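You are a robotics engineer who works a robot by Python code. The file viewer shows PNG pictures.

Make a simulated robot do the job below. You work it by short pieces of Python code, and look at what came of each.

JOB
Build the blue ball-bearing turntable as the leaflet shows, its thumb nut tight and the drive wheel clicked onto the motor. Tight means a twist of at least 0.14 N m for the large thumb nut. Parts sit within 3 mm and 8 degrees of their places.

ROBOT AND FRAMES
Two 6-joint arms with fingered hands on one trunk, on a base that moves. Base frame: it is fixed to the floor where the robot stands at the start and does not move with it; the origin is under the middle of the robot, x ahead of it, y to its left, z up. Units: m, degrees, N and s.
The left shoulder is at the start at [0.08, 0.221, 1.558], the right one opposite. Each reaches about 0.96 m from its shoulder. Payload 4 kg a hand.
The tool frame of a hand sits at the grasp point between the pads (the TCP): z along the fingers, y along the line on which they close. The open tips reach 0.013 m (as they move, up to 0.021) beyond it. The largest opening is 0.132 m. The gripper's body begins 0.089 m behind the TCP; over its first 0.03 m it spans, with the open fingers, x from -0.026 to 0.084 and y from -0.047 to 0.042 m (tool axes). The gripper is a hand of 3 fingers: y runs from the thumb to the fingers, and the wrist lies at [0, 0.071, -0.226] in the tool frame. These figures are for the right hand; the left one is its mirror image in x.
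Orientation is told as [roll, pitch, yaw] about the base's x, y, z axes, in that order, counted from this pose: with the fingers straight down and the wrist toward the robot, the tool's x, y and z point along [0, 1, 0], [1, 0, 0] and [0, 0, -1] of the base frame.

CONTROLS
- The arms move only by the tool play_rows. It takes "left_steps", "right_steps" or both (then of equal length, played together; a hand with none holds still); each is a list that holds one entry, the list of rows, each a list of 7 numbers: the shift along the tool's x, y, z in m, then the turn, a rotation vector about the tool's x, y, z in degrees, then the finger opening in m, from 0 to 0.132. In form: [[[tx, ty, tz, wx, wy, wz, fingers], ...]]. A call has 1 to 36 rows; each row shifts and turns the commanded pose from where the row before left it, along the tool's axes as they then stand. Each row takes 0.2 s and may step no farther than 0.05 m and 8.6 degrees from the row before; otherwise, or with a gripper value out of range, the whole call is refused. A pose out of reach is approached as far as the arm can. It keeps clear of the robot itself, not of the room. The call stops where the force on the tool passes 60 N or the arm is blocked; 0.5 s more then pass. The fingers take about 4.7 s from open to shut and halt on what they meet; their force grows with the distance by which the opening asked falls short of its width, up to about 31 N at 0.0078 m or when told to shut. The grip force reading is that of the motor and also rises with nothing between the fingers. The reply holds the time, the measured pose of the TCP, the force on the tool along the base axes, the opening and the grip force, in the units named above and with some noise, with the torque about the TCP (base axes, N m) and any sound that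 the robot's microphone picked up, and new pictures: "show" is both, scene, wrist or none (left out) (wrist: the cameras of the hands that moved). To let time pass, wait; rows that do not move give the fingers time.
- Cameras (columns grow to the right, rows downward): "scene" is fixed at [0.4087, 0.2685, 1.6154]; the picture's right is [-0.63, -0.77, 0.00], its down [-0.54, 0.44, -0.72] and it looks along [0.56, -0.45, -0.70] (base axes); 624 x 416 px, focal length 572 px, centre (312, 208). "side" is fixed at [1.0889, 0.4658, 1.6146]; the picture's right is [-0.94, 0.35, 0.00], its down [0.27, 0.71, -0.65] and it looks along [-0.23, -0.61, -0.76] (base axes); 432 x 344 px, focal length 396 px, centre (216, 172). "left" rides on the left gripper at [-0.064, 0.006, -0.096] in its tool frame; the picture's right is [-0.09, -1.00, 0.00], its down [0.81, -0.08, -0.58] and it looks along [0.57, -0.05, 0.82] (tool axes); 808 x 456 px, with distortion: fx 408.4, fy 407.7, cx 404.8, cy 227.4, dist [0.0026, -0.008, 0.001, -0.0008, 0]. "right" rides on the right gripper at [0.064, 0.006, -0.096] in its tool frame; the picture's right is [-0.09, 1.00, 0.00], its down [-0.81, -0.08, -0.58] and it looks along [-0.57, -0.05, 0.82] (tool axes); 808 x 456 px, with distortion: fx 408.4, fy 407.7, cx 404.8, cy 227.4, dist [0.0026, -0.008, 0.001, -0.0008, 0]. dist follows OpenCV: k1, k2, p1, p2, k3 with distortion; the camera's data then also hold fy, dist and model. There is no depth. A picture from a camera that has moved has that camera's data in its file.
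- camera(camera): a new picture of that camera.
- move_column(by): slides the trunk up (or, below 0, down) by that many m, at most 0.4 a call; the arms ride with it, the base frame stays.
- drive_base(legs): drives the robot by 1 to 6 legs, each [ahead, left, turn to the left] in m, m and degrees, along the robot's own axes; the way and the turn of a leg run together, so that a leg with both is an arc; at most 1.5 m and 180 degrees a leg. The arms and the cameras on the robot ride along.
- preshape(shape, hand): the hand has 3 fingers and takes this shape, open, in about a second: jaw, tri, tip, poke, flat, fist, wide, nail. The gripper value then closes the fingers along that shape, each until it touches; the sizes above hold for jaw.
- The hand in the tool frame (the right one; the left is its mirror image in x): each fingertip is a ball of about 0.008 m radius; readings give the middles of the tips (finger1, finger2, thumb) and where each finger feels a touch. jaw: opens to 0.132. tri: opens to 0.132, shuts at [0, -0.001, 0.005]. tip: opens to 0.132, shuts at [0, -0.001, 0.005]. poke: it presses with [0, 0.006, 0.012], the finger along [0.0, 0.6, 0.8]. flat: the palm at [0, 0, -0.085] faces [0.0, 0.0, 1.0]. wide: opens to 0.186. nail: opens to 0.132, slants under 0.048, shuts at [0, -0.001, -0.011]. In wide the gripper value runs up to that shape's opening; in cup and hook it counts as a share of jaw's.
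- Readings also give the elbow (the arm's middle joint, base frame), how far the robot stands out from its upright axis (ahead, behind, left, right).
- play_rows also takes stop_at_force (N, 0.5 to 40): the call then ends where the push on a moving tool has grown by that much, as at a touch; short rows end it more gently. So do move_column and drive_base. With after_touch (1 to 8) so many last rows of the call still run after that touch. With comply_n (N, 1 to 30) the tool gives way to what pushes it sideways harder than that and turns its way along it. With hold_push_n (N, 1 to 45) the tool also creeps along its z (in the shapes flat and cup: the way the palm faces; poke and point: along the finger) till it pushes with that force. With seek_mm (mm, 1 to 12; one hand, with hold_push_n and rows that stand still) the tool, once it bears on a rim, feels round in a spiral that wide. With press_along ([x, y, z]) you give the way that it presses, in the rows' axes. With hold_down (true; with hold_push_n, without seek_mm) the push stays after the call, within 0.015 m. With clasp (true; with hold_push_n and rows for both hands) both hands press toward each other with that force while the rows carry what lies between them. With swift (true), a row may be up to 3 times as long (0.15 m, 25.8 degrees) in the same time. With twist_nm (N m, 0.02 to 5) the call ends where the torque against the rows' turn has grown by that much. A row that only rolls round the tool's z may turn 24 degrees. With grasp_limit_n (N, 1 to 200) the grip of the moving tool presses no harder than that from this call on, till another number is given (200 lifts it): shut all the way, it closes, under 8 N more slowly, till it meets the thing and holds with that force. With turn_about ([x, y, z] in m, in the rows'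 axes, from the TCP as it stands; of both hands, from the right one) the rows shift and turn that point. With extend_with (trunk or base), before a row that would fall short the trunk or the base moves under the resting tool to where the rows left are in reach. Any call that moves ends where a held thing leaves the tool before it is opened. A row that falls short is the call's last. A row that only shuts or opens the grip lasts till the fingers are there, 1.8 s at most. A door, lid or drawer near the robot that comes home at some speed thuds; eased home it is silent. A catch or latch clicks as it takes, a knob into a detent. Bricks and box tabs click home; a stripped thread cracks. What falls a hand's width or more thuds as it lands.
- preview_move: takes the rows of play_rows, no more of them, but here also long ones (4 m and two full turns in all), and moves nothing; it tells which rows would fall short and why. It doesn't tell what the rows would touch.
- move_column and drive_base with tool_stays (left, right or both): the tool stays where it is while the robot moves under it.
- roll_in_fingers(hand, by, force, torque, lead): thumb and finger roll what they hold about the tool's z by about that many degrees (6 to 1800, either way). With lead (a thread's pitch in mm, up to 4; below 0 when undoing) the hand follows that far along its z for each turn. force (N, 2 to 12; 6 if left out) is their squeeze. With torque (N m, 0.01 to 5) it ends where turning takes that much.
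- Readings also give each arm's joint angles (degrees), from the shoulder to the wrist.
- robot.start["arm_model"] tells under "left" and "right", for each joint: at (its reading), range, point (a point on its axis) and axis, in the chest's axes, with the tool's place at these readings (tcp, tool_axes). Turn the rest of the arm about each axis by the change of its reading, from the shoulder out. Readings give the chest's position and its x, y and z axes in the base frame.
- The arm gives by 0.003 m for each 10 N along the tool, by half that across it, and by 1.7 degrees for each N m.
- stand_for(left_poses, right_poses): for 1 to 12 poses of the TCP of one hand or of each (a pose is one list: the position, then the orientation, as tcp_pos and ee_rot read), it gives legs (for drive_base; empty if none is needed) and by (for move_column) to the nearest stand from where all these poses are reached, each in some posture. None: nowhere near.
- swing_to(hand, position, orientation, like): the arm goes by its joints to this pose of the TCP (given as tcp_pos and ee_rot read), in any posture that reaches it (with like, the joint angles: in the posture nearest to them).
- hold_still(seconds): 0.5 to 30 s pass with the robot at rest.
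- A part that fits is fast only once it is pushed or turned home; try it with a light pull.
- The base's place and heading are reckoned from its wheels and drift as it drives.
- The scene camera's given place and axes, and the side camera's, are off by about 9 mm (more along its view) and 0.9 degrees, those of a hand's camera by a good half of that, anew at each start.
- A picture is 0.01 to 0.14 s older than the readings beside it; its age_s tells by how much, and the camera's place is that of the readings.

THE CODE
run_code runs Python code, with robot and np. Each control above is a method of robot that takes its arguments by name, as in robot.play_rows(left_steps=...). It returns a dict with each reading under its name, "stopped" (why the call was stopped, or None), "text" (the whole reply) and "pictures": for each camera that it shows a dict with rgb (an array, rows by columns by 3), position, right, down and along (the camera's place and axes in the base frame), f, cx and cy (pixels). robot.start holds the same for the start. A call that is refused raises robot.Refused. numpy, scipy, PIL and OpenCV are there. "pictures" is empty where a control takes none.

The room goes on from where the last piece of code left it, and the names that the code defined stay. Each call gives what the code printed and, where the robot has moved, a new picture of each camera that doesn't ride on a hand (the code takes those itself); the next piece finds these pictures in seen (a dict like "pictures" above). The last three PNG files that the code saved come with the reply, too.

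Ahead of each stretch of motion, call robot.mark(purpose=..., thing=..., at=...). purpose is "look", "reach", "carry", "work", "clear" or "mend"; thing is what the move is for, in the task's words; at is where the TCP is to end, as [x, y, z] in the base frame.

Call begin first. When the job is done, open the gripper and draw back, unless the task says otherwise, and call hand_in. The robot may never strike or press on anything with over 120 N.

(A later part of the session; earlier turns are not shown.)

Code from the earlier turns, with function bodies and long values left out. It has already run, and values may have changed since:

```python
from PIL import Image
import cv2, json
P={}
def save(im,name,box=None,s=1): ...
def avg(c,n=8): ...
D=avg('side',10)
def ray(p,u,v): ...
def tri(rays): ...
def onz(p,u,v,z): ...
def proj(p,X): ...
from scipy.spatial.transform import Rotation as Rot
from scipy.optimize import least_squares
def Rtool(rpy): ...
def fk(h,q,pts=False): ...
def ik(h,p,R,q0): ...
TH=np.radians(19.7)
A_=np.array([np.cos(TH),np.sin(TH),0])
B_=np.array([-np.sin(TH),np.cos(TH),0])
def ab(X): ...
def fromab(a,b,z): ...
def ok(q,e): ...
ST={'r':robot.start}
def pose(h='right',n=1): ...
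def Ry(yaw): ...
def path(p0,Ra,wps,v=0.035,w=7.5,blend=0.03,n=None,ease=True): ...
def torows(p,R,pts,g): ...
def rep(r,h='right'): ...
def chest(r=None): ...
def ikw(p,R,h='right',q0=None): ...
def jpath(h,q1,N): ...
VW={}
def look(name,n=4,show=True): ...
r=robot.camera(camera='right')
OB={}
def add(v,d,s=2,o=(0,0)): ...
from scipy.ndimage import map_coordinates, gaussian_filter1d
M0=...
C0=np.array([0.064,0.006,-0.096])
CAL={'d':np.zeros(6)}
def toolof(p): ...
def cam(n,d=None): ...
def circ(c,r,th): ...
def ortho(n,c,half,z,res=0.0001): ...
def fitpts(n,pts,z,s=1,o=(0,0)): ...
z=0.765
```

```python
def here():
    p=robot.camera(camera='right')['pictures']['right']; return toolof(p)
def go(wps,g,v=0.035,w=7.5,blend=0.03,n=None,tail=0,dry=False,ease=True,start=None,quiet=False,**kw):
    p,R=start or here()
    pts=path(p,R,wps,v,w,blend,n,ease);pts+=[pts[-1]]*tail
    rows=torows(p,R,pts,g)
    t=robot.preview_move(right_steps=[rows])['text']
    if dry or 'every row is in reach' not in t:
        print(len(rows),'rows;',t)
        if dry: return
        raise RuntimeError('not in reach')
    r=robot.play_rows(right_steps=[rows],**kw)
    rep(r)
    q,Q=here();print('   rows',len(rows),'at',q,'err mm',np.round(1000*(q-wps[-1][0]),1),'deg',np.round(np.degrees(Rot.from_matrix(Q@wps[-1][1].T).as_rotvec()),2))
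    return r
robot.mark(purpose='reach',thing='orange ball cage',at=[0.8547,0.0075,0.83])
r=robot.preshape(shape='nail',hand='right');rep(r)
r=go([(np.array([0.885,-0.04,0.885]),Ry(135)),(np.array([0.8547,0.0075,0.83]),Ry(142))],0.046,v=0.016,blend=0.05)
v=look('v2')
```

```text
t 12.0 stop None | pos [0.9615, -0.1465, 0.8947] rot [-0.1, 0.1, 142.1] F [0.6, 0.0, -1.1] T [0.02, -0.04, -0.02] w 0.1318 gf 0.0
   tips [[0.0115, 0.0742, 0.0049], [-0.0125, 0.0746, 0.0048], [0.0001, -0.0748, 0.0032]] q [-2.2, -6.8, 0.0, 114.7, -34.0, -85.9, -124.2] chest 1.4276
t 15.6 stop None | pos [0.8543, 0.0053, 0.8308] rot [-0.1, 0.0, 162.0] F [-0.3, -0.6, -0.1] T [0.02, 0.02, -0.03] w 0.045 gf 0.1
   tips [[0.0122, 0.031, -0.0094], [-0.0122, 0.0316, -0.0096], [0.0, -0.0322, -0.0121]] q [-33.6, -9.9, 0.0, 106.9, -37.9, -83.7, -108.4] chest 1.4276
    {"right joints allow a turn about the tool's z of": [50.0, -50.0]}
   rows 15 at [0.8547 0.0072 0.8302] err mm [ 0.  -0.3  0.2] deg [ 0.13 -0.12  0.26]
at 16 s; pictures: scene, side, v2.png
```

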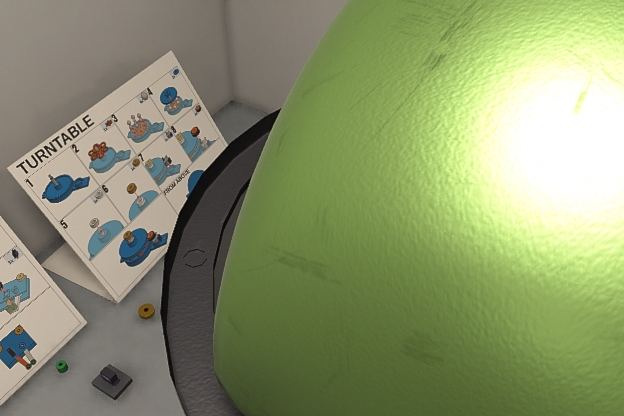

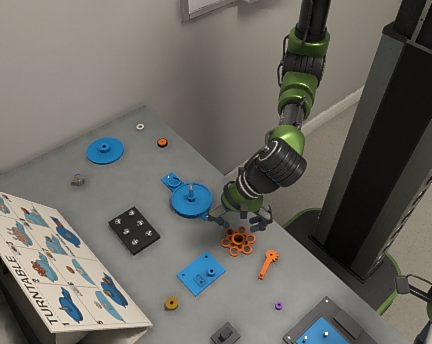

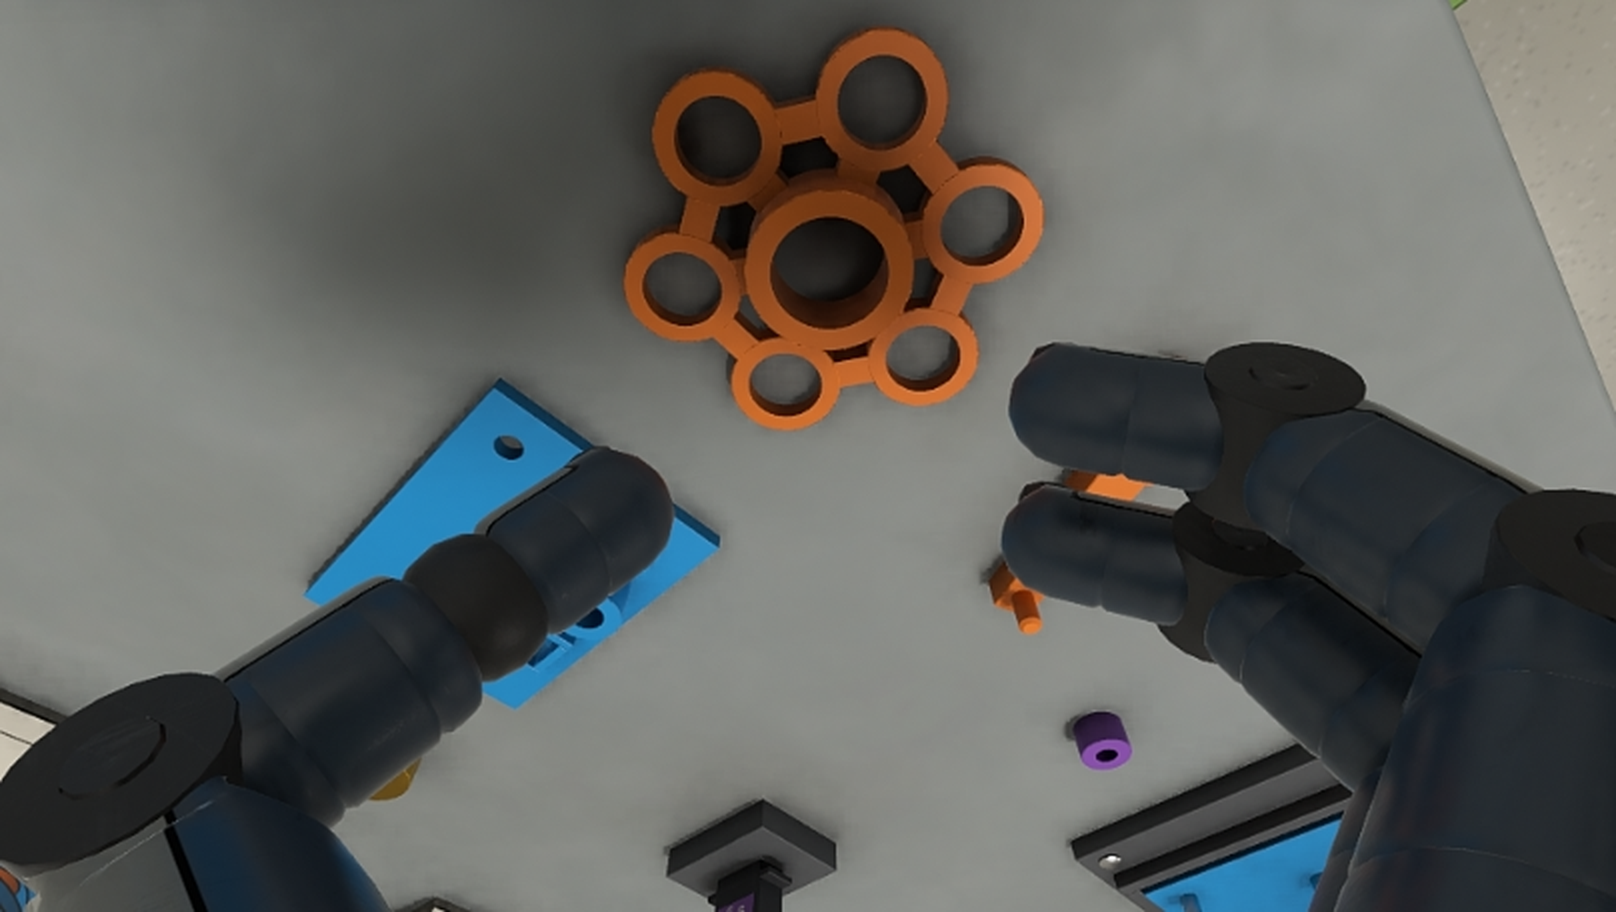

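```python
def edge_along(img,pts,nrm,L=3.0,key=None,step=0.25):
    s=np.arange(-L,L+1e-6,step);out=[];mag=[]
    for p,n in zip(pts,nrm):
        xy=p[None]+s[:,None]*n[None]-0.5
        if (xy<0).any() or (xy[:,0]>img.shape[1]-1).any() or (xy[:,1]>img.shape[0]-1).any(): out.append(p);mag.append(0);continue
        prof=np.stack([map_coordinates(img[...,c],[xy[:,1],xy[:,0]],order=1) for c in range(3)],1)
        g=gaussian_filter1d(prof,0.6/step,axis=0,order=1,mode='nearest')/step
        g=np.linalg.norm(g,axis=1) if key is None else g@np.array(key,float)
        i=g.argmax()
        if i in(0,len(s)-1): out.append(p);mag.append(0);continue
        d=0.5*(g[i-1]-g[i+1])/(g[i-1]-2*g[i]+g[i+1]-1e-9)
        out.append(p+(s[i]+d*step)*n);mag.append(g[i])
    return np.array(out),np.array(mag)
def backz(p,uv,z):
    K=np.array([[p['f'],0,p['cx']],[0,p['fy'],p['cy']],[0,0,1]])
    xy=cv2.undistortPoints(np.array(uv,float).reshape(-1,1,2),K,np.array(p['dist']))[:,0]
    d=p['along'][None]+xy[:,:1]*p['right'][None]+xy[:,1:]*p['down'][None]
    if z is None: return d/np.linalg.norm(d,axis=1)[:,None]
    return p['position'][None]+d*((z-p['position'][2])/d[:,2])[:,None]
def cedge(n,c,r,L=3.0,key=None,thr=6,arc=(0,360),it=2,fixr=False,N=72):
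    p=cam(n);c=np.array(c,float)
    for k in range(it):
        th=np.radians(np.linspace(arc[0],arc[1],N,endpoint=False));a=proj(p,circ(c,r,th));t=proj(p,circ(c,r,th+0.01))-a
        nr=np.c_[t[:,1],-t[:,0]];nr/=np.linalg.norm(nr,axis=1)[:,None]
        if np.mean(np.sum(nr*(a-proj(p,c)),1))<0:nr=-nr
        e,m=edge_along(p['rgb'],a,nr,L if k==0 else min(L,2.0),key);e=e[m>thr]
        X=backz(p,e,c[2])[:,:2];sc=np.linalg.norm(c-p['position'])/p['f']
        f=least_squares(lambda x:(np.linalg.norm(X-x[:2],axis=1)-(r if fixr else x[2]))/sc,np.r_[c[:2],r],loss='cauchy',f_scale=0.4,x_scale=1e-3)
        c[:2]=f.x[:2];r=r if fixr else f.x[2];good=np.abs(f.fun)<0.9
    return c,r,e[good]
def draw(n,items,name,box=None,s=4):
    p=cam(n);im=p['rgb'];box=box or (0,0,808,456)
    im=np.array(Image.fromarray(np.clip(255*(im/255)**0.75,0,255).astype('uint8')).crop(box).resize((int((box[2]-box[0])*s),int((box[3]-box[1])*s)),Image.LANCZOS))
    for it in items:
        uv=proj(p,circ(it[0],it[1],np.linspace(0,6.283,60))) if isinstance(it,tuple) else (it if np.shape(it)[1]==2 else proj(p,it))
        for u,v in uv: cv2.circle(im,(int((u-box[0])*s),int((v-box[1])*s)),1,(0,255,0) if isinstance(it,tuple) else (255,0,255),-1)
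    Image.fromarray(im).save(name)
def sph_outline(p,X,r,N=60):
    d=X-p['position'];D=np.linalg.norm(d);d/=D;e1=np.cross(p['down'],d);e1/=np.linalg.norm(e1);e2=np.cross(d,e1);al=np.arcsin(r/D);th=np.linspace(0,2*np.pi,N,endpoint=False)
    return p['position']+D*(np.cos(al)*d+np.sin(al)*(np.cos(th)[:,None]*e1+np.sin(th)[:,None]*e2))
add('v2',{'k1':(718,138),'k2':(882,102),'k3':(682,288),'ph1':(509,448),'pc1':(498,388),'pc2':(305,595)})
add('v2',{'k4':(982,224),'k5':(923,359),'k6':(785,385),'pc4':(720,546),'pc3':(515,709)})
add('v0',{'k4':(730,680),'k5':(442,828),'k6':(225,698)},8,(555,20));add('v0',{'pc4':(1185,351)})
for k in ['k1','k2','k3','k4','k5','k6','ph1','pc1','pc2','pc3','pc4']:
    X,e=tri([ray(cam(v),*uv) for v,uv in OB[k].items()]);print(k,X,np.round(e,4))
for n,f,b in [('v2','a.png',(230,150,630,330)),('v1','b.png',(120,110,740,290))]:
    p=cam(n);t,R=toolof(VW[n]);draw(n,[sph_outline(p,t+R@x,0.008) for x in VW[n]['tips']],f,b,1600/(b[2]-b[0]))
```

```text
k1 [ 0.8467 -0.0344  0.7999] [0.0045 0.0075 0.0092]
k2 [ 0.8342 -0.0185  0.8045] [0.0082 0.0044 0.0073]
k3 [ 0.8689 -0.0177  0.7733] [0.0084 0.0099 0.0182]
k4 [0.8344 0.0167 0.782 ] [0.0165 0.0165]
k5 [0.8541 0.1385 0.5922] [0.0027 0.0027]
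k6 [0.8818 0.0426 0.7178] [0.0129 0.0129]
ph1 [0.9442 0.0252 0.7592] [0.0012 0.0011 0.0004]
pc1 [0.9373 0.01   0.7574] [0.0013 0.0011 0.0002]
pc2 [1.0269 0.0439 0.7594] [0.0014 0.001  0.0005]
pc3 [1.0006 0.1091 0.761 ] [0.0011 0.001  0.0002]
pc4 [0.9129 0.0783 0.7536] [0.0005 0.0005]
at 16 s; pictures: a.png, b.png
```

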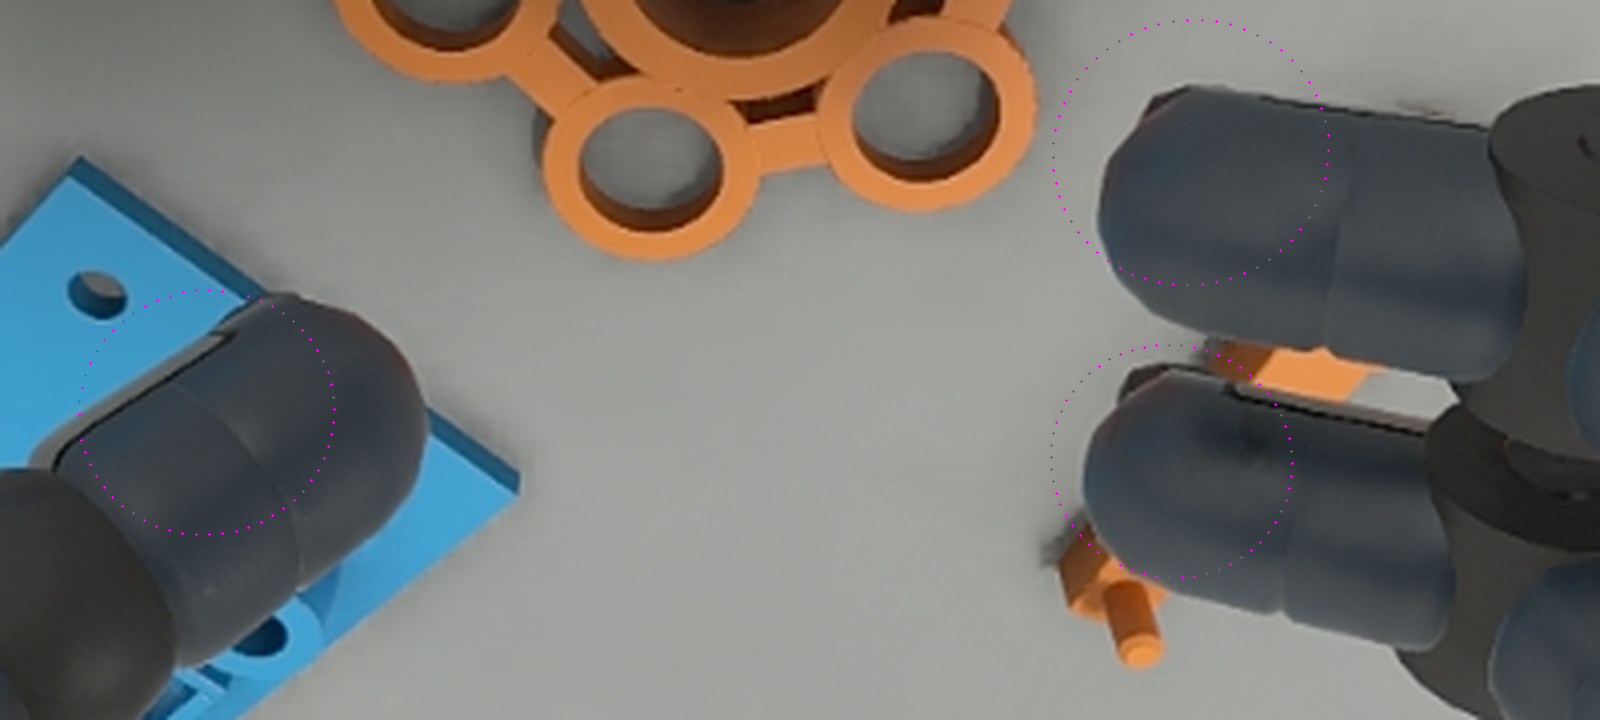

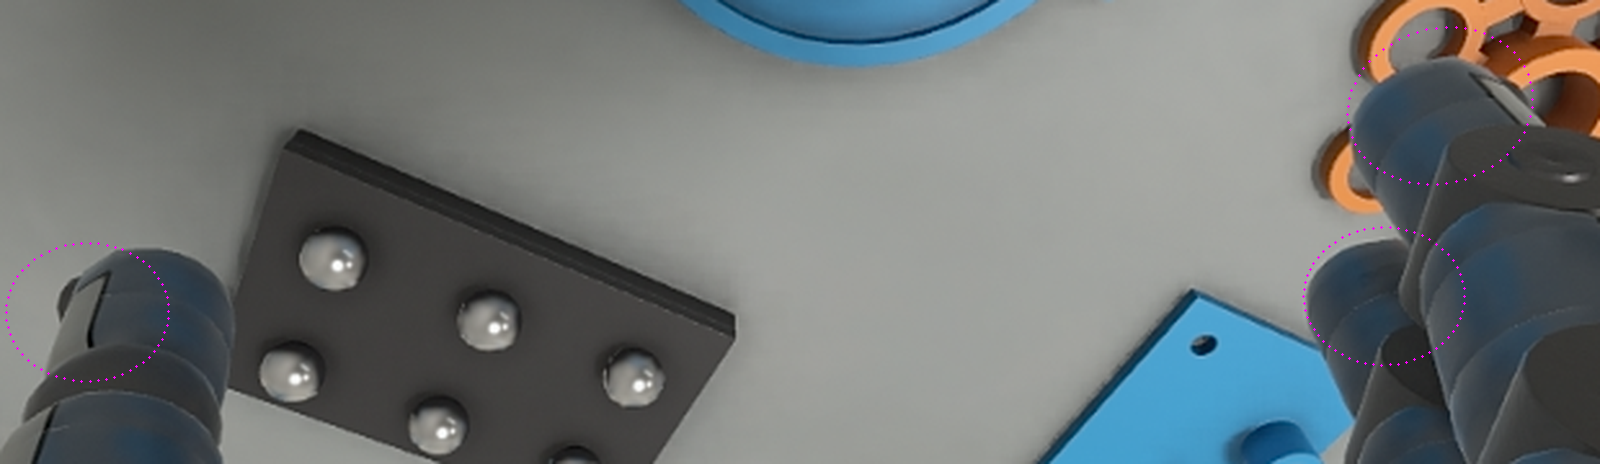

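```python
c2=[(718,138),(882,102),(682,288),(982,224),(923,359),(785,385)]
for k in ['k1','k2','k3','k4','k5','k6']:
    X=onz(cam('v0'),*OB[k]['v0'],0.763);uv=proj(cam('v2'),X)[0]*2
    j=np.argmin(np.linalg.norm(np.array(c2)-uv,axis=1));OB[k]['v2']=tuple(np.array(c2[j])/2)
    for n in list(OB[k]):
        X=onz(cam(n),*OB[k][n],0.763)
        c,r_,e=cedge(n,X,0.0085,L=2,key=(1,0,-0.3));OB[k][n]=tuple(proj(cam(n),c)[0]);print(k,n,c,round(r_,4),len(e))
SIL=[]
def sil(n,i,pts,s,o): SIL.append((n,i,np.array(pts)/s+np.array(o)))
sil('v2',0,[(1130,128),(1105,170),(1099,215),(1115,265),(1150,305),(1195,332),(1225,88)],4,(230,150))
sil('v2',1,[(1125,402),(1092,440),(1084,485),(1095,535),(1130,572),(1170,592),(1210,371)],4,(230,150))
sil('v2',2,[(300,297),(350,312),(395,350),(420,395),(426,440),(412,490),(380,535)],4,(230,150))
s_=1600/620
sil('v1',2,[(120,251),(165,250),(200,265),(225,290),(235,325)],s_,(120,110))
sil('v1',0,[(1352,130),(1368,95),(1400,70),(1445,57),(1480,65)],s_,(120,110))
sil('v1',1,[(1308,300),(1320,268),(1350,247),(1385,240)],s_,(120,110))
def BA(usesil=True,show=True,skip=(),sv=(0.00015,0.0004),ws=3.0):
    ks=[k for k in OB if len([v for v in OB[k] if v not in skip])>1];vs=sorted({v for k in ks for v in OB[k] if v not in skip})
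    X0=np.array([tri([ray(cam(v),*uv) for v,uv in OB[k].items() if v not in skip])[0] for k in ks])
    idx={v:[i for i,k in enumerate(ks) if v in OB[k]] for v in vs};uvs={v:np.array([OB[ks[i]][v] for i in idx[v]]) for v in vs}
    def f(x,det=False):
        d=x[:6];rt=x[6];dv=x[7:7+6*len(vs)].reshape(-1,6);X=x[7+6*len(vs):].reshape(-1,3);res=[d[:3]/0.004,d[3:]/0.008,[(rt-0.008)/0.0005],(dv[:,:3]/sv[0]).ravel(),(dv[:,3:]/sv[1]).ravel()];info={}
        for j,v in enumerate(vs):
            e=proj(cam(v,d+dv[j]),X[idx[v]])-uvs[v];res.append(e.ravel()/0.4);info[v]=(round(float(np.sqrt((e**2).mean())),2),[ks[idx[v][i]] for i in np.where(np.linalg.norm(e,axis=1)>1.2)[0]],np.round(dv[j]*1000,2))
        if usesil:
            for j,(n,i,uv) in enumerate(SIL):
                p=cam(n,d);t,R=toolof(VW[n]);c=t+R@VW[n]['tips'][i]-p['position'];D_=np.linalg.norm(c)
                e=(np.arccos(backz(p,uv,None)@c/D_)-np.arcsin(rt/D_))*408;res.append(e/ws);info[(n,i)]=np.round(e,1)
        return info if det else np.concatenate(res)
    s=least_squares(f,np.r_[CAL['d'],0.008,np.zeros(6*len(vs)),X0.ravel()],x_scale=1e-3,loss='soft_l1',f_scale=2)
    cov=np.linalg.inv(s.jac.T@s.jac);print('d',s.x[:7]*1000,'sd',np.sqrt(np.diag(cov))[:7]*1000)
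    if show:
        for k,v in f(s.x,True).items(): print(k,v)
    return s.x[:6],dict(zip(ks,s.x[7+6*len(vs):].reshape(-1,3)))
d,X=BA(False,False)
d,X=BA()
for k in X: print(k,X[k])
```

```text
k1 v0 [ 0.8336 -0.015   0.763 ] 0.0084 72
k1 v1 [ 0.8318 -0.0144  0.763 ] 0.0084 72
k1 v2 [ 0.8304 -0.0149  0.763 ] 0.0084 72
k2 v0 [0.823  0.0152 0.763 ] 0.0084 72
k2 v1 [0.8212 0.0158 0.763 ] 0.0084 72
k2 v2 [0.8199 0.0153 0.763 ] 0.0084 72
k3 v0 [ 0.865 -0.021  0.763] 0.0083 72
k3 v1 [ 0.8632 -0.0205  0.763 ] 0.0084 52
k3 v2 [ 0.8618 -0.0209  0.763 ] 0.0084 72
k4 v2 [0.8408 0.0396 0.763 ] 0.0084 72
k4 v0 [0.844  0.0394 0.763 ] 0.0084 72
k5 v2 [0.8722 0.0337 0.763 ] 0.0084 72
k5 v0 [0.8754 0.0335 0.763 ] 0.0083 72
k6 v2 [0.8827 0.0034 0.763 ] 0.0084 72
k6 v0 [0.886  0.0032 0.763 ] 0.0083 72
d [-1.9995 -3.3036 -0.1012  6.9934 10.5648  2.4166  8.    ] sd [2.2884 2.8598 4.0003 2.2489 4.0088 5.3514 0.5   ]
d [ 4.863  -4.5835 -3.5131  4.374   3.6243  4.9348  8.6589] sd [0.6311 0.2967 0.8442 2.209  1.6567 1.8866 0.2181]
v0 (0.23, [], array([ 0.05,  0.22,  0.06,  0.14,  0.39, -0.06]))
v1 (0.13, [], array([-0.09, -0.5 , -0.02, -0.09, -0.5 ,  0.08]))
v2 (0.18, [], array([ 0.01,  0.09, -0.04, -0.04,  0.08,  0.09]))
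('v2', 0) [-3.6 -1.9 -0.6  0.3  1.1  2.6 -7.5]
('v2', 1) [-1.4  0.7  1.2  1.9  0.8 -0.  -2.4]
('v2', 2) [ 4.1  2.6  0.8  0.  -0.4 -0.9 -0.2]
('v1', 2) [4.8 3.9 2.6 1.7 0.5]
('v1', 0) [-0.  -0.5 -1.3 -1.6 -3. ]
('v1', 1) [0.8 1.6 0.9 0.1]
b1 [ 1.1211 -0.1518  0.7774]
b2 [ 1.0833 -0.1647  0.7772]
b3 [ 1.1086 -0.1137  0.7768]
b4 [ 1.0708 -0.1266  0.7762]
b5 [ 1.0961 -0.0751  0.7763]
b6 [ 1.0572 -0.0885  0.7772]
post [ 0.9219 -0.1576  0.8375]
screwB [ 0.9006 -0.0971  0.7692]
ph1 [0.9431 0.0168 0.7653]
ph2 [1.0101 0.0419 0.7659]
nut [1.0543 0.0992 0.7749]
tray1 [ 1.0318 -0.0757  0.7681]
tray2 [ 1.1063 -0.0501  0.771 ]
pc1 [0.9364 0.0021 0.7635]
pc2 [1.0255 0.036  0.764 ]
pc3 [0.9991 0.0997 0.7663]
tabc3 [ 0.886  -0.0925  0.7651]
tabc4 [ 0.9099 -0.0858  0.7692]
green [1.0449 0.2555 0.7775]
boss [0.9465 0.0632 0.779 ]
k1 [ 0.832  -0.0216  0.7681]
k2 [0.8217 0.0082 0.7685]
k3 [ 0.8632 -0.0275  0.7676]
k4 [0.8424 0.0319 0.7688]
k5 [0.8736 0.0265 0.7677]
k6 [ 0.8841 -0.0034  0.7673]
pc4 [0.9112 0.0667 0.7639]
at 16 s; pictures: none, as the robot has not moved
```

```python
SIL[0]=(SIL[0][0],0,SIL[0][2][1:-1]);SIL[1]=(SIL[1][0],1,SIL[1][2][1:-1]);SIL[4]=(SIL[4][0],0,SIL[4][2][:-1])
def BA(usesil=True,show=True,skip=(),sv=(0.0002,0.0005),ws=3.0,flat=(('k1','k2','k3','k4','k5','k6'),('b1','b2','b3','b4','b5','b6'),('ph1','ph2'))):
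    ks=[k for k in OB if len([v for v in OB[k] if v not in skip])>1];vs=sorted({v for k in ks for v in OB[k] if v not in skip})
    X0=np.array([tri([ray(cam(v),*uv) for v,uv in OB[k].items() if v not in skip])[0] for k in ks])
    idx={v:[i for i,k in enumerate(ks) if v in OB[k]] for v in vs};uvs={v:np.array([OB[ks[i]][v] for i in idx[v]]) for v in vs}
    TT={v:toolof(VW[v]) for v in VW};fl=[[ks.index(k) for k in g if k in ks] for g in flat]
    def cm(n,d):
        p=dict(VW[n]);t,R=TT[n];Rc=R@M0@cv2.Rodrigues(d[3:6].copy())[0];p['position']=t+R@(C0+d[:3]);p['right'],p['down'],p['along']=Rc.T;return p
    def f(x,det=False):
        d=x[:6];rt=x[6:8];dv=x[8:8+6*len(vs)].reshape(-1,6);X=x[8+6*len(vs):].reshape(-1,3);res=[d[:3]/0.004,d[3:]/0.008,(rt-[0.008,0.009])/0.0004,(dv[:,:3]/sv[0]).ravel(),(dv[:,3:]/sv[1]).ravel()];info={}
        for g in fl: res.append((X[g,2]-X[g,2].mean())/0.0002)
        for j,v in enumerate(vs):
            e=proj(cm(v,d+dv[j]),X[idx[v]])-uvs[v];res.append(e.ravel()/0.4);info[v]=(round(float(np.sqrt((e**2).mean())),2),[ks[idx[v][i]] for i in np.where(np.linalg.norm(e,axis=1)>1.2)[0]],np.round(dv[j]*1000,2))
        if usesil:
            for j,(n,i,uv) in enumerate(SIL):
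                p=cm(n,d);t,R=TT[n];c=t+R@VW[n]['tips'][i]-p['position'];D_=np.linalg.norm(c)
                e=(np.arccos(backz(p,uv,None)@c/D_)-np.arcsin(rt[int(i==2)]/D_))*408;res.append(e/ws);info[(n,i)]=np.round(e,1)
        return info if det else np.concatenate(res)
    s=least_squares(f,np.r_[CAL['d'],0.008,0.009,np.zeros(6*len(vs)),X0.ravel()],x_scale=1e-3,loss='soft_l1',f_scale=2,max_nfev=25)
    cov=np.linalg.inv(s.jac.T@s.jac);print('d',s.x[:8]*1000,'sd',np.sqrt(np.diag(cov))[:8]*1000)
    if show:
        for k,v in f(s.x,True).items(): print(k,v)
    return s.x[:6],dict(zip(ks,s.x[8+6*len(vs):].reshape(-1,3)))
d,X=BA();CAL['d']=d
for k in ['post','b1','b6','k1','k5','nut','screwB','tray1','ph1']: print(k,X[k])
kc=np.mean([X['k%d'%i] for i in range(1,7)],0);print(kc)
for dz in (0.007,0.008,0.009): print(cedge('v2',kc+[0,0,dz],0.0115,key=(1,0,-0.3))[:2])
print([round(np.degrees(np.arctan2(*(X['k%d'%i]-kc)[1::-1])-TH)) for i in range(1,7)])
```

```text
d [ 4.2665 -3.9025 -3.0465  4.2824  3.6301  3.9354  8.3238  9.399 ] sd [0.6725 0.4213 0.8336 2.5177 1.7812 2.0958 0.305  0.3322]
v0 (0.22, [], array([ 0.06,  0.3 ,  0.05,  0.11,  0.42, -0.06]))
v1 (0.13, [], array([-0.09, -0.54,  0.01, -0.05, -0.47, -0.05]))
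v2 (0.18, [], array([-0.01,  0.09, -0.07, -0.04,  0.07,  0.19]))
('v2', 0) [-2.8 -1.2  0.2  1.7  3.9]
('v2', 1) [-0.1  0.5  1.4  0.8  0.5]
('v2', 2) [ 0.9  0.6 -0.   0.   0.  -0.6 -0.5]
('v1', 2) [1.2 1.5 1.4 1.5 1.1]
('v1', 0) [ 0.1 -0.6 -1.4 -1.5]
('v1', 1) [0.8 1.6 1.1 0.6]
post [ 0.9218 -0.1568  0.8367]
b1 [ 1.1215 -0.1507  0.7764]
b6 [ 1.0572 -0.0875  0.7764]
k1 [ 0.8316 -0.0206  0.767 ]
k5 [0.8732 0.0275 0.767 ]
nut [1.0541 0.1003 0.7742]
screwB [ 0.9004 -0.0962  0.7682]
tray1 [ 1.0317 -0.0747  0.7675]
ph1 [0.9429 0.0178 0.7646]
[0.8524 0.0034 0.767 ]
(array([0.8528, 0.0039, 0.774 ]), np.float64(0.011932043148356296))
(array([0.8526, 0.0035, 0.775 ]), np.float64(0.011854934628907972))
(array([0.8525, 0.0031, 0.776 ]), np.float64(0.011778057672023971))
[-151, 149, -90, 89, 29, -31]
at 16 s; pictures: none, as the robot has not moved
```

```python
Rg=Ry(149);pc=kc-Rg@np.array([0,0.0015,0])
def Z(p,z): return np.array([p[0],p[1],z])
robot.mark(purpose='reach',thing='orange ball cage',at=list(Z(pc,0.765)))
r=go([(Z(pc,0.80),Rg),(Z(pc,0.779),Rg)],0.038,v=0.018)
v=look('v3')
```

```text
t 16.9 stop None | pos [0.8528, 0.0018, 0.779] rot [0.2, -0.2, 168.6] F [0.1, 0.8, 0.2] T [-0.02, -0.02, 0.01] w 0.0369 gf 0.2
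   tips [[0.0125, 0.0276, -0.0108], [-0.0126, 0.0267, -0.0109], [-0.0004, -0.0273, -0.0117]] q [-32.6, -10.9, 0.0, 99.3, -37.3, -72.5, -109.4] chest 1.4276
    {"right joints allow a turn about the tool's z of": [70.0, -40.0]}
   rows 5 at [0.8528 0.0025 0.7788] err mm [-1.1 -0.7 -0.2] deg [-0.03  0.26 -0.23]
at 17 s; pictures: scene, side, v3.png
```

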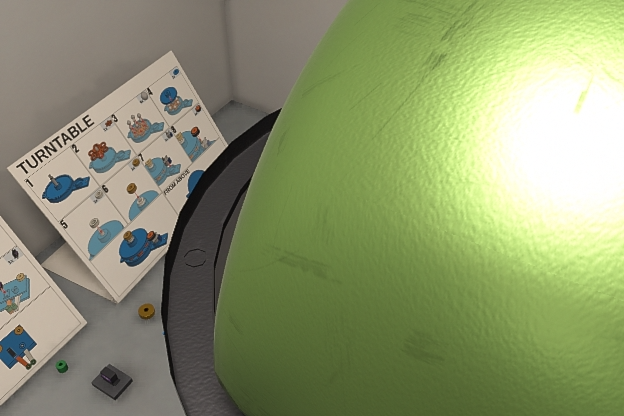

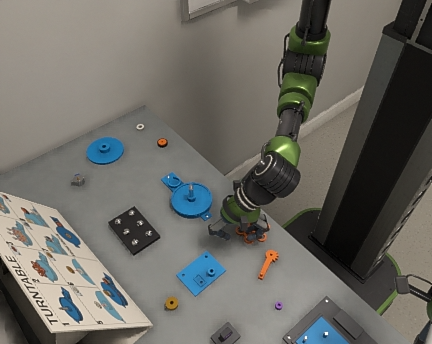

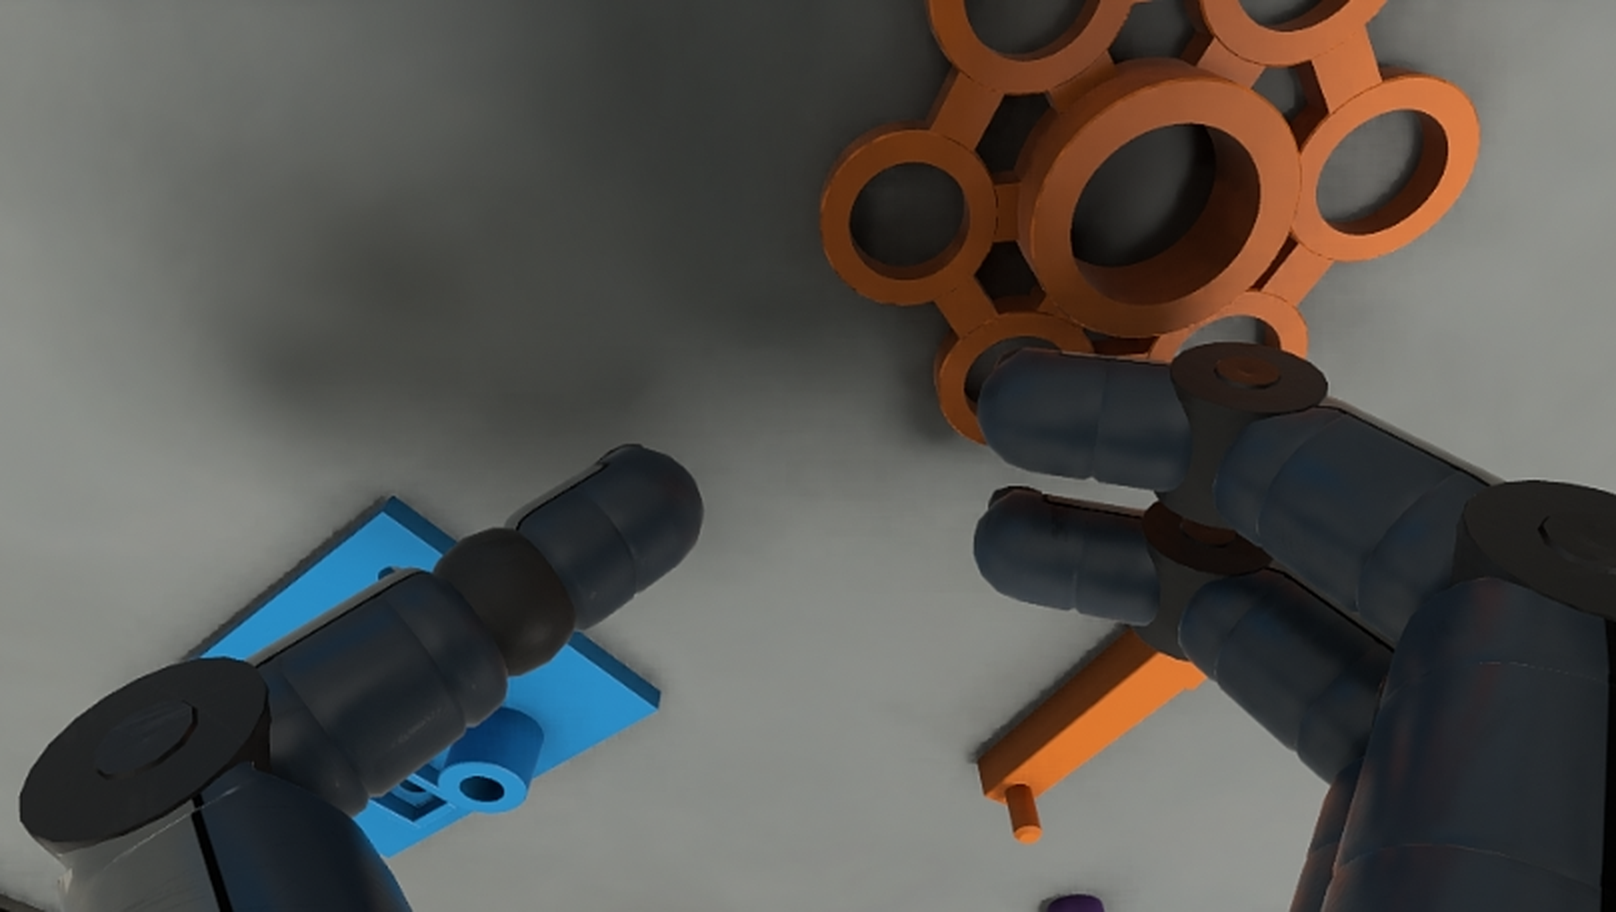

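```python
print(ST['r']['text'])
for k in ['pc1','pc4','boss','k1','k2','k3']: print(k,proj(cam('v3'),X[k])*2)
print(onz(cam('v3'),1165/2,213/2,0.775))
D1=avg('side',4)
save(np.hstack([D['rgb'][170:300,170:300],D1['rgb'][170:300,170:300]]),'a.png',s=6)
```

```text
time: 16.9
left_tcp_pos: [0.7673, 0.4338, 0.9903]
left_ee_rot: [0.1, -56.1, 34.8]
left_force: [0.1, 0.0, 0.4]
left_ft_torque: [0.02, 0.0, 0.02]
left_gripper_width: 0.1321
left_grasp_force: 0.1
left_shape: jaw
left_fingertips: [[-0.012, 0.0745, 0.0051], [0.0125, 0.074, 0.005], [0.0003, -0.0749, 0.0033]]
left_joint angles: [18.9, -16.1, 0.0, 132.5, 1.1, -100.4, -3.8]
left_elbow: [0.3949, 0.1445, 1.0548]
right_tcp_pos: [0.8528, 0.0018, 0.779]
right_ee_rot: [0.2, -0.2, 168.6]
right_force: [0.1, 0.8, 0.2]
right_ft_torque: [-0.02, -0.02, 0.01]
right_gripper_width: 0.0369
right_grasp_force: 0.2
right_shape: nail
right_fingertips: [[0.0125, 0.0276, -0.0108], [-0.0126, 0.0267, -0.0109], [-0.0004, -0.0273, -0.0117]]
right_joint angles: [-32.6, -10.9, 0.0, 99.3, -37.3, -72.5, -109.4]
right_elbow: [0.5783, -0.2566, 1.0531]
right joints allow a turn about the tool's z of: [70.0, -40.0]
trunk travel left (down, up): [-0.681, 0.159]
robot x, y, heading: [0.4483, -0.0473, 20.1]
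stands out: [0.525, 0.29, 0.375, 0.319]
chest position: [0.4467, -0.0481, 1.4276]
chest axes: [[0.9391, 0.3437, -0.0011], [-0.3437, 0.9391, -0.0003], [0.0009, 0.0006, 1.0]]
pc1 [[386.8058 515.2769]]
pc4 [[658.1631 710.1509]]
boss [[482.4588 793.1836]]
k1 [[933.3795 235.123 ]]
k2 [[1037.886   394.0774]]
k3 [[707.6443 258.3043]]
[ 0.8031 -0.0179  0.775 ]
at 17 s; pictures: a.png
```

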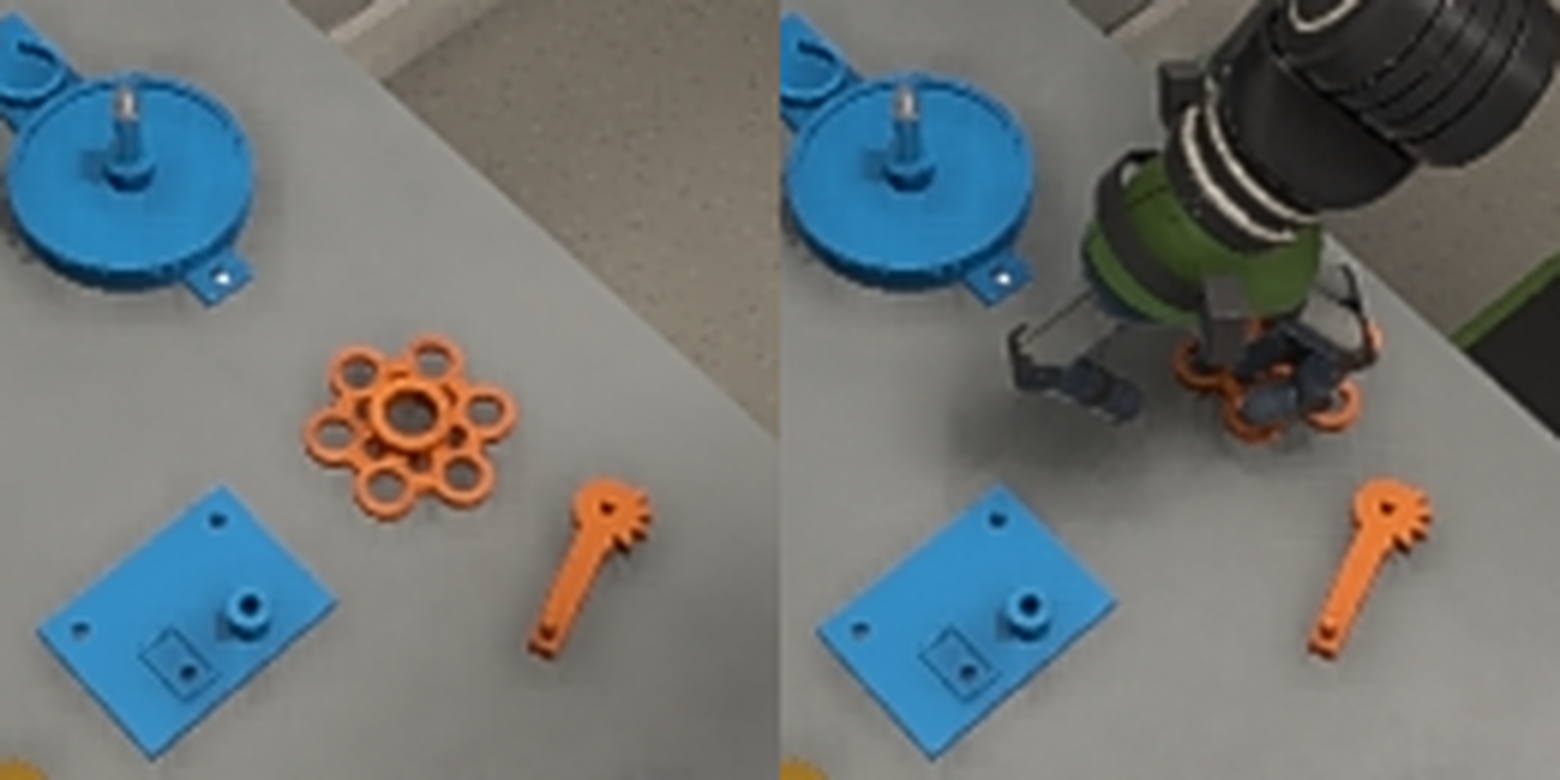

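```python
add('v3',{'pc1':(384,512),'pc4':(659,708),'boss':(482,789)})
c,r_,e=cedge('v3',[0.8031,-0.0179,0.775],0.0118,L=5,key=(1,0,-0.3));print(c,r_,len(e))
for uv in [(909,221),(1383,172)]:
    k,rk,e=cedge('v3',onz(cam('v3'),uv[0]/2,uv[1]/2,0.767),0.0085,L=4,key=(1,0,-0.3));print(k,rk,np.linalg.norm((k-c)[:2]),np.degrees(np.arctan2(*(k-c)[1::-1])-TH))
kc=c;Rg=Ry(149);pc=kc-Rg@np.array([0,0.0015,0])
robot.mark(purpose='mend',thing='orange ball cage',at=list(Z(pc,0.765)))
p,_=here()
r=go([(Z(0.8*p+0.2*pc,0.790),Rg),(Z(pc,0.790),Rg),(Z(pc,0.777),Rg)],0.038,v=0.018)
v=look('v4')
```

```text
[ 0.8032 -0.017   0.775 ] 0.01187504852393486 72
[ 0.8344 -0.0232  0.767 ] 0.008336990037224294 0.03185661392314048 -30.848381060639465
[ 0.772  -0.0112  0.767 ] 0.008384385400068597 0.03171151568076944 149.78059047583497
t 19.1 stop None | pos [0.8052, -0.0175, 0.7761] rot [0.2, -0.1, 168.7] F [0.3, 0.5, 0.1] T [-0.02, 0.01, 0.02] w 0.037 gf 0.1
   tips [[0.0125, 0.0276, -0.0108], [-0.0126, 0.0267, -0.0109], [-0.0004, -0.0273, -0.0117]] q [-38.4, -17.3, 0.0, 104.2, -38.6, -74.9, -103.6] chest 1.4293
    {"right joints allow a turn about the tool's z of": [60.0, -50.0]}
   rows 6 at [ 0.8066 -0.0169  0.7764] err mm [ 1.9  0.4 -0.6] deg [-0.07  0.15 -0.19]
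at 19 s; pictures: scene, side, v4.png
```

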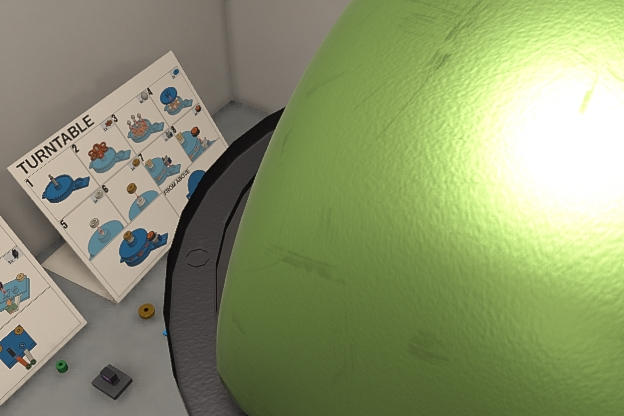

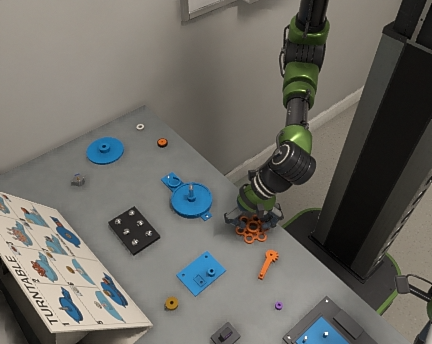

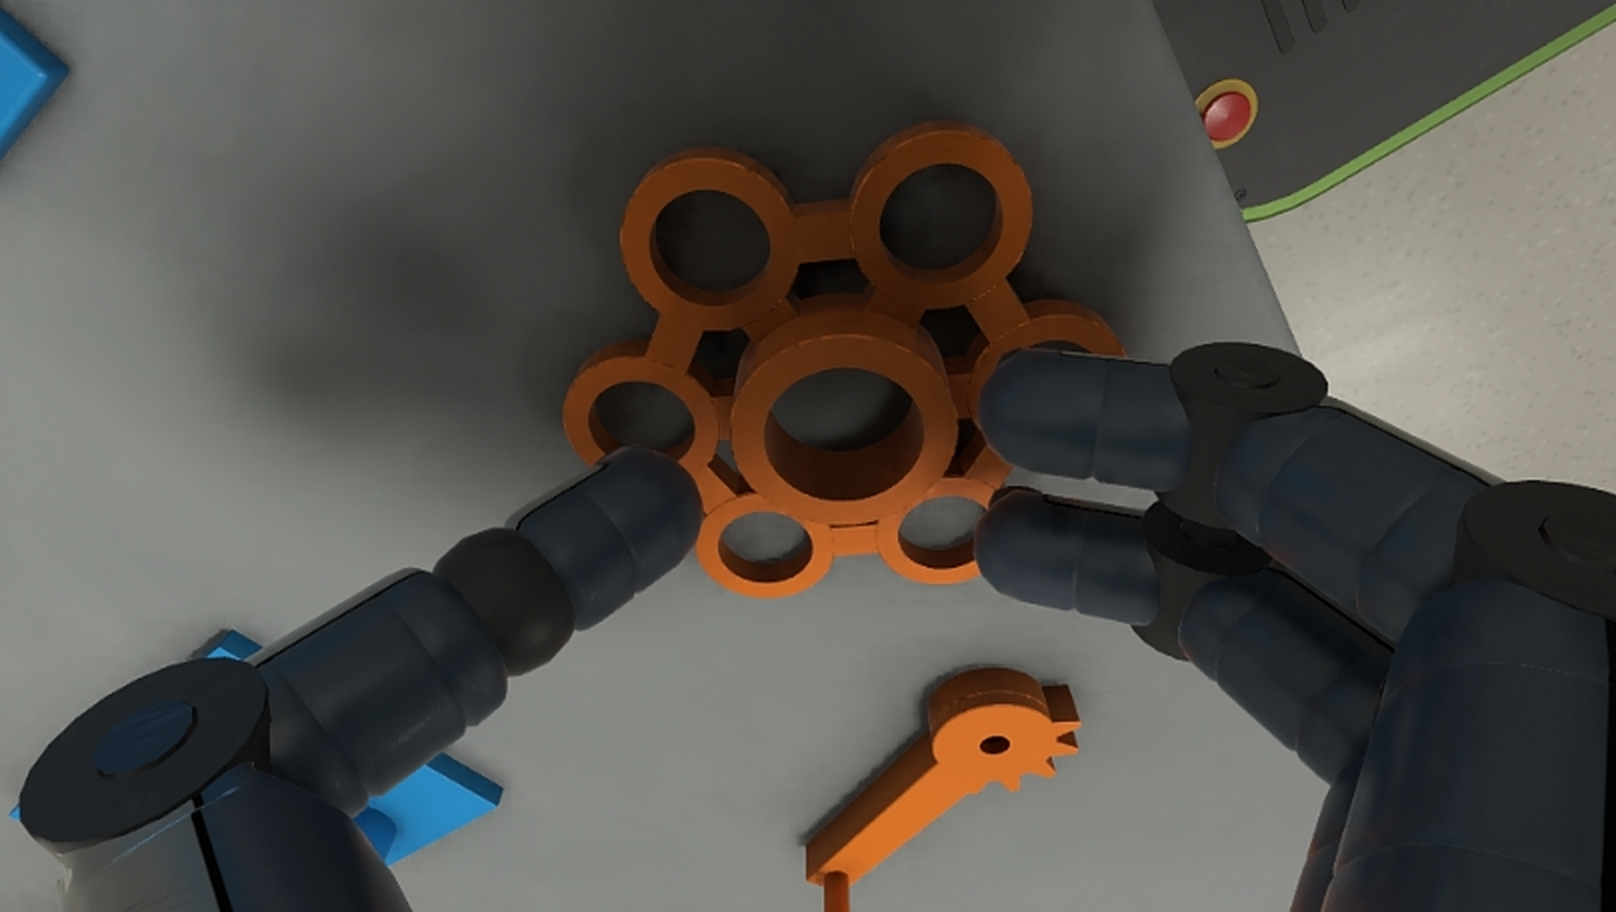

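```python
c,r_,e=cedge('v4',kc,0.0118,L=6,key=(1,0,-0.3));print(c,r_,len(e))
t,R=toolof(VW['v4']);print(R.T@(c-t))
print(proj(cam('v4'),X['pc4'])*2,proj(cam('v4'),X['tabc3'])*2)
for n in VW: print(n,toolof(VW[n])[0]-VW[n]['tp'])
for i in range(3): print(here()[0])
import time; time.sleep(1); print(here()[0])
```

```text
[ 0.805  -0.0176  0.775 ] 0.011824632787050926 72
[0.001  0.0014 0.0014]
[[507.5346 805.852 ]] [[63.2283 80.5755]]
v0 [0.0001 0.0013 0.0001]
v1 [0.0008 0.0018 0.0002]
v2 [ 0.0004  0.0019 -0.0006]
v3 [ 0.      0.0007 -0.0002]
v4 [0.0014 0.0006 0.0003]
[ 0.8066 -0.0169  0.7764]
[ 0.8066 -0.0169  0.7764]
[ 0.8066 -0.0169  0.7764]
[ 0.8066 -0.0169  0.7764]
at 19 s; pictures: none, as the robot has not moved
```

```python
def rows_(rows,**kw):
    r=robot.play_rows(right_steps=[[[float(x) for x in q] for q in rows]],**kw);rep(r);print('   at',here()[0]);return r
robot.mark(purpose='reach',thing='orange ball cage',at=list(Z(pc,0.765)))
r=rows_([[0.001,0,0.004,0,0,0,0.038],[0,0,0.004,0,0,0,0.038]]+[[0,0,0.001,0,0,0,0.038]]*6,stop_at_force=2.0)
v=look('v5')
```

```text
t 21.0 stop None | pos [0.8045, -0.0185, 0.7639] rot [0.2, -0.1, 168.6] F [0.4, -0.9, 0.4] T [0.0, 0.03, -0.01] w 0.037 gf 0.0
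   tips [[0.0125, 0.0276, -0.0108], [-0.0126, 0.0267, -0.0109], [-0.0004, -0.0273, -0.0117]] q [-38.4, -17.0, 0.0, 101.7, -39.0, -73.2, -102.3] chest 1.4293
    {"right joints allow a turn about the tool's z of": [70.0, -50.0]}
   at [ 0.8055 -0.0171  0.7635]
at 21 s; pictures: scene, side, v5.png
```

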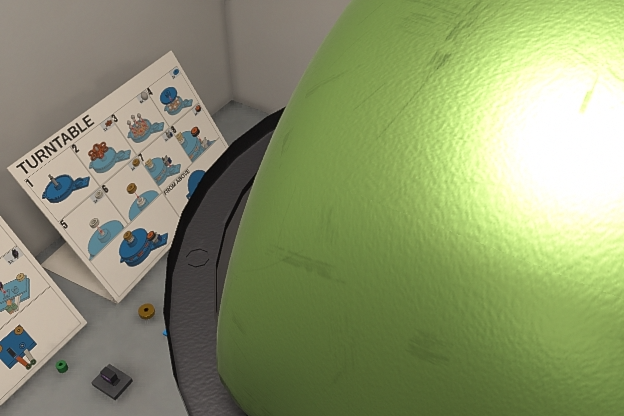

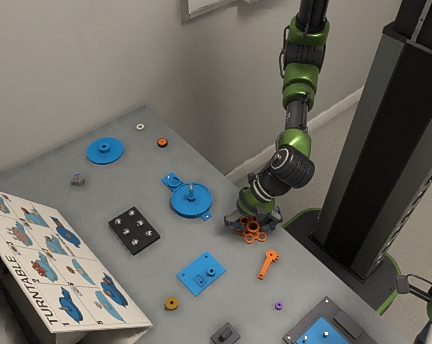

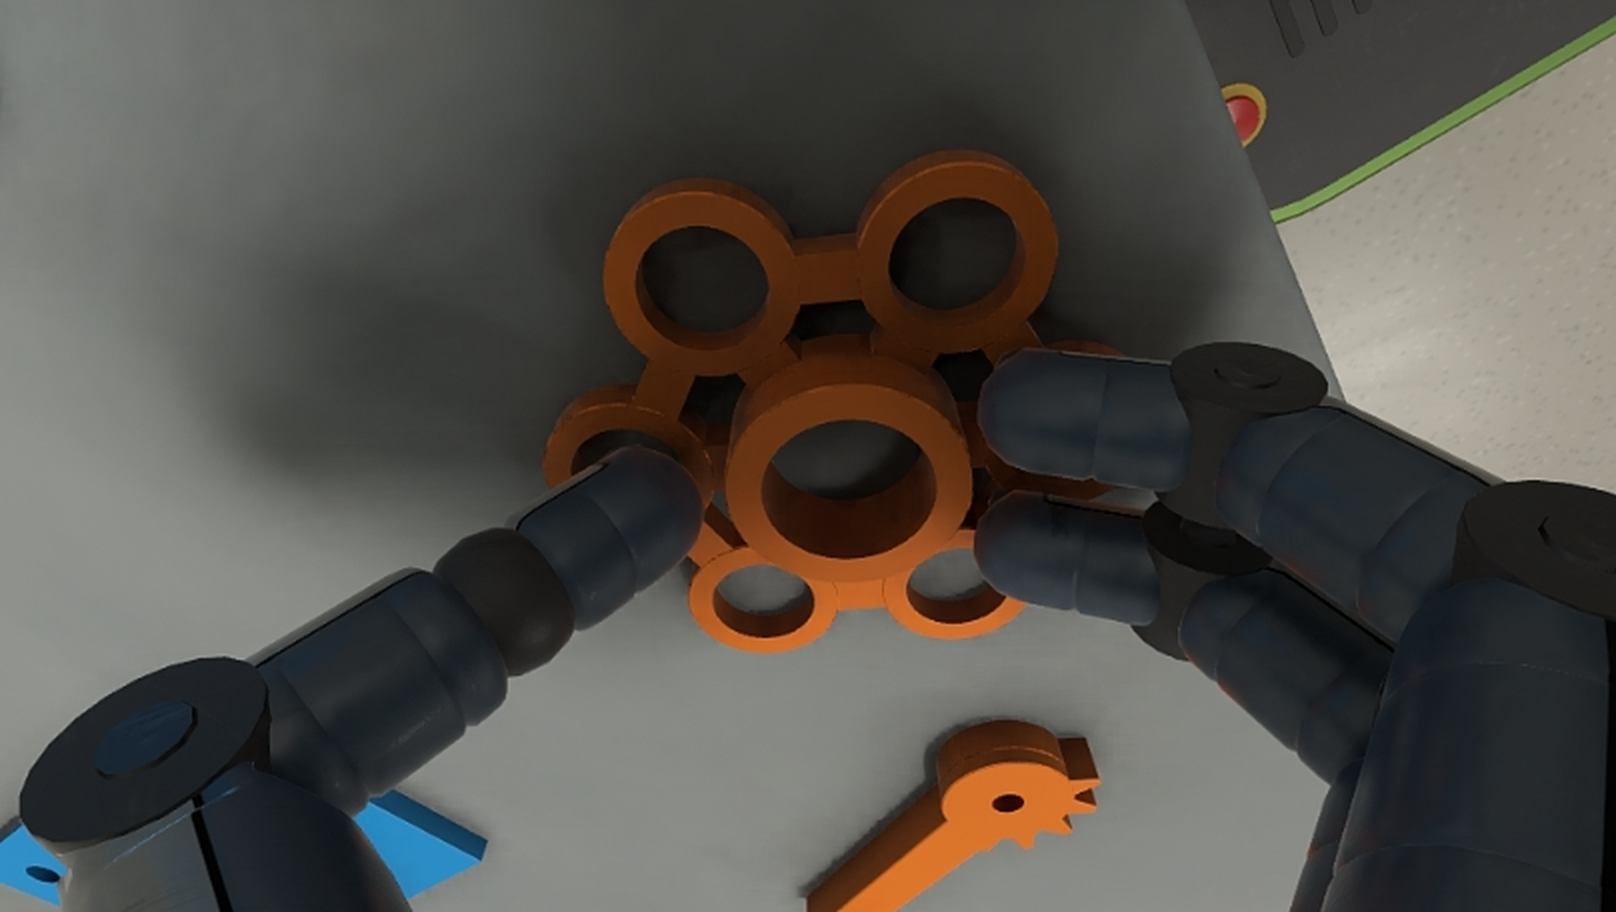

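```python
r=rows_([[0,0,0.0008,0,0,0,0.038]]*6,stop_at_force=2.0)
```

```text
t 22.0 stop stopped in row 3 (right hand): the force on the tool changed by as much as was asked; the commanded pose now lies on the row's line, as far along as the tool got | pos [0.8044, -0.0188, 0.764] rot [0.2, -0.2, 168.6] F [0.5, -1.0, 0.3] T [0.01, 0.02, 0.02] w 0.037 gf 0.1
   tips [[0.0125, 0.0276, -0.0108], [-0.0126, 0.0267, -0.0109], [-0.0004, -0.0273, -0.0117]] q [-38.3, -17.1, 0.0, 101.8, -39.0, -73.2, -102.3] chest 1.4292
    {'right_touch': [[0.0076, 0.0223, -0.0024], None, None], "right joints allow a turn about the tool's z of": [70.0, -50.0], 'stopped in row 3 (right hand)': "the force on the tool changed by as much as was asked; the commanded pose now lies on the row's line, as far along as the tool got"}
   at [ 0.8055 -0.0175  0.7636]
at 22 s; pictures: scene, side
```

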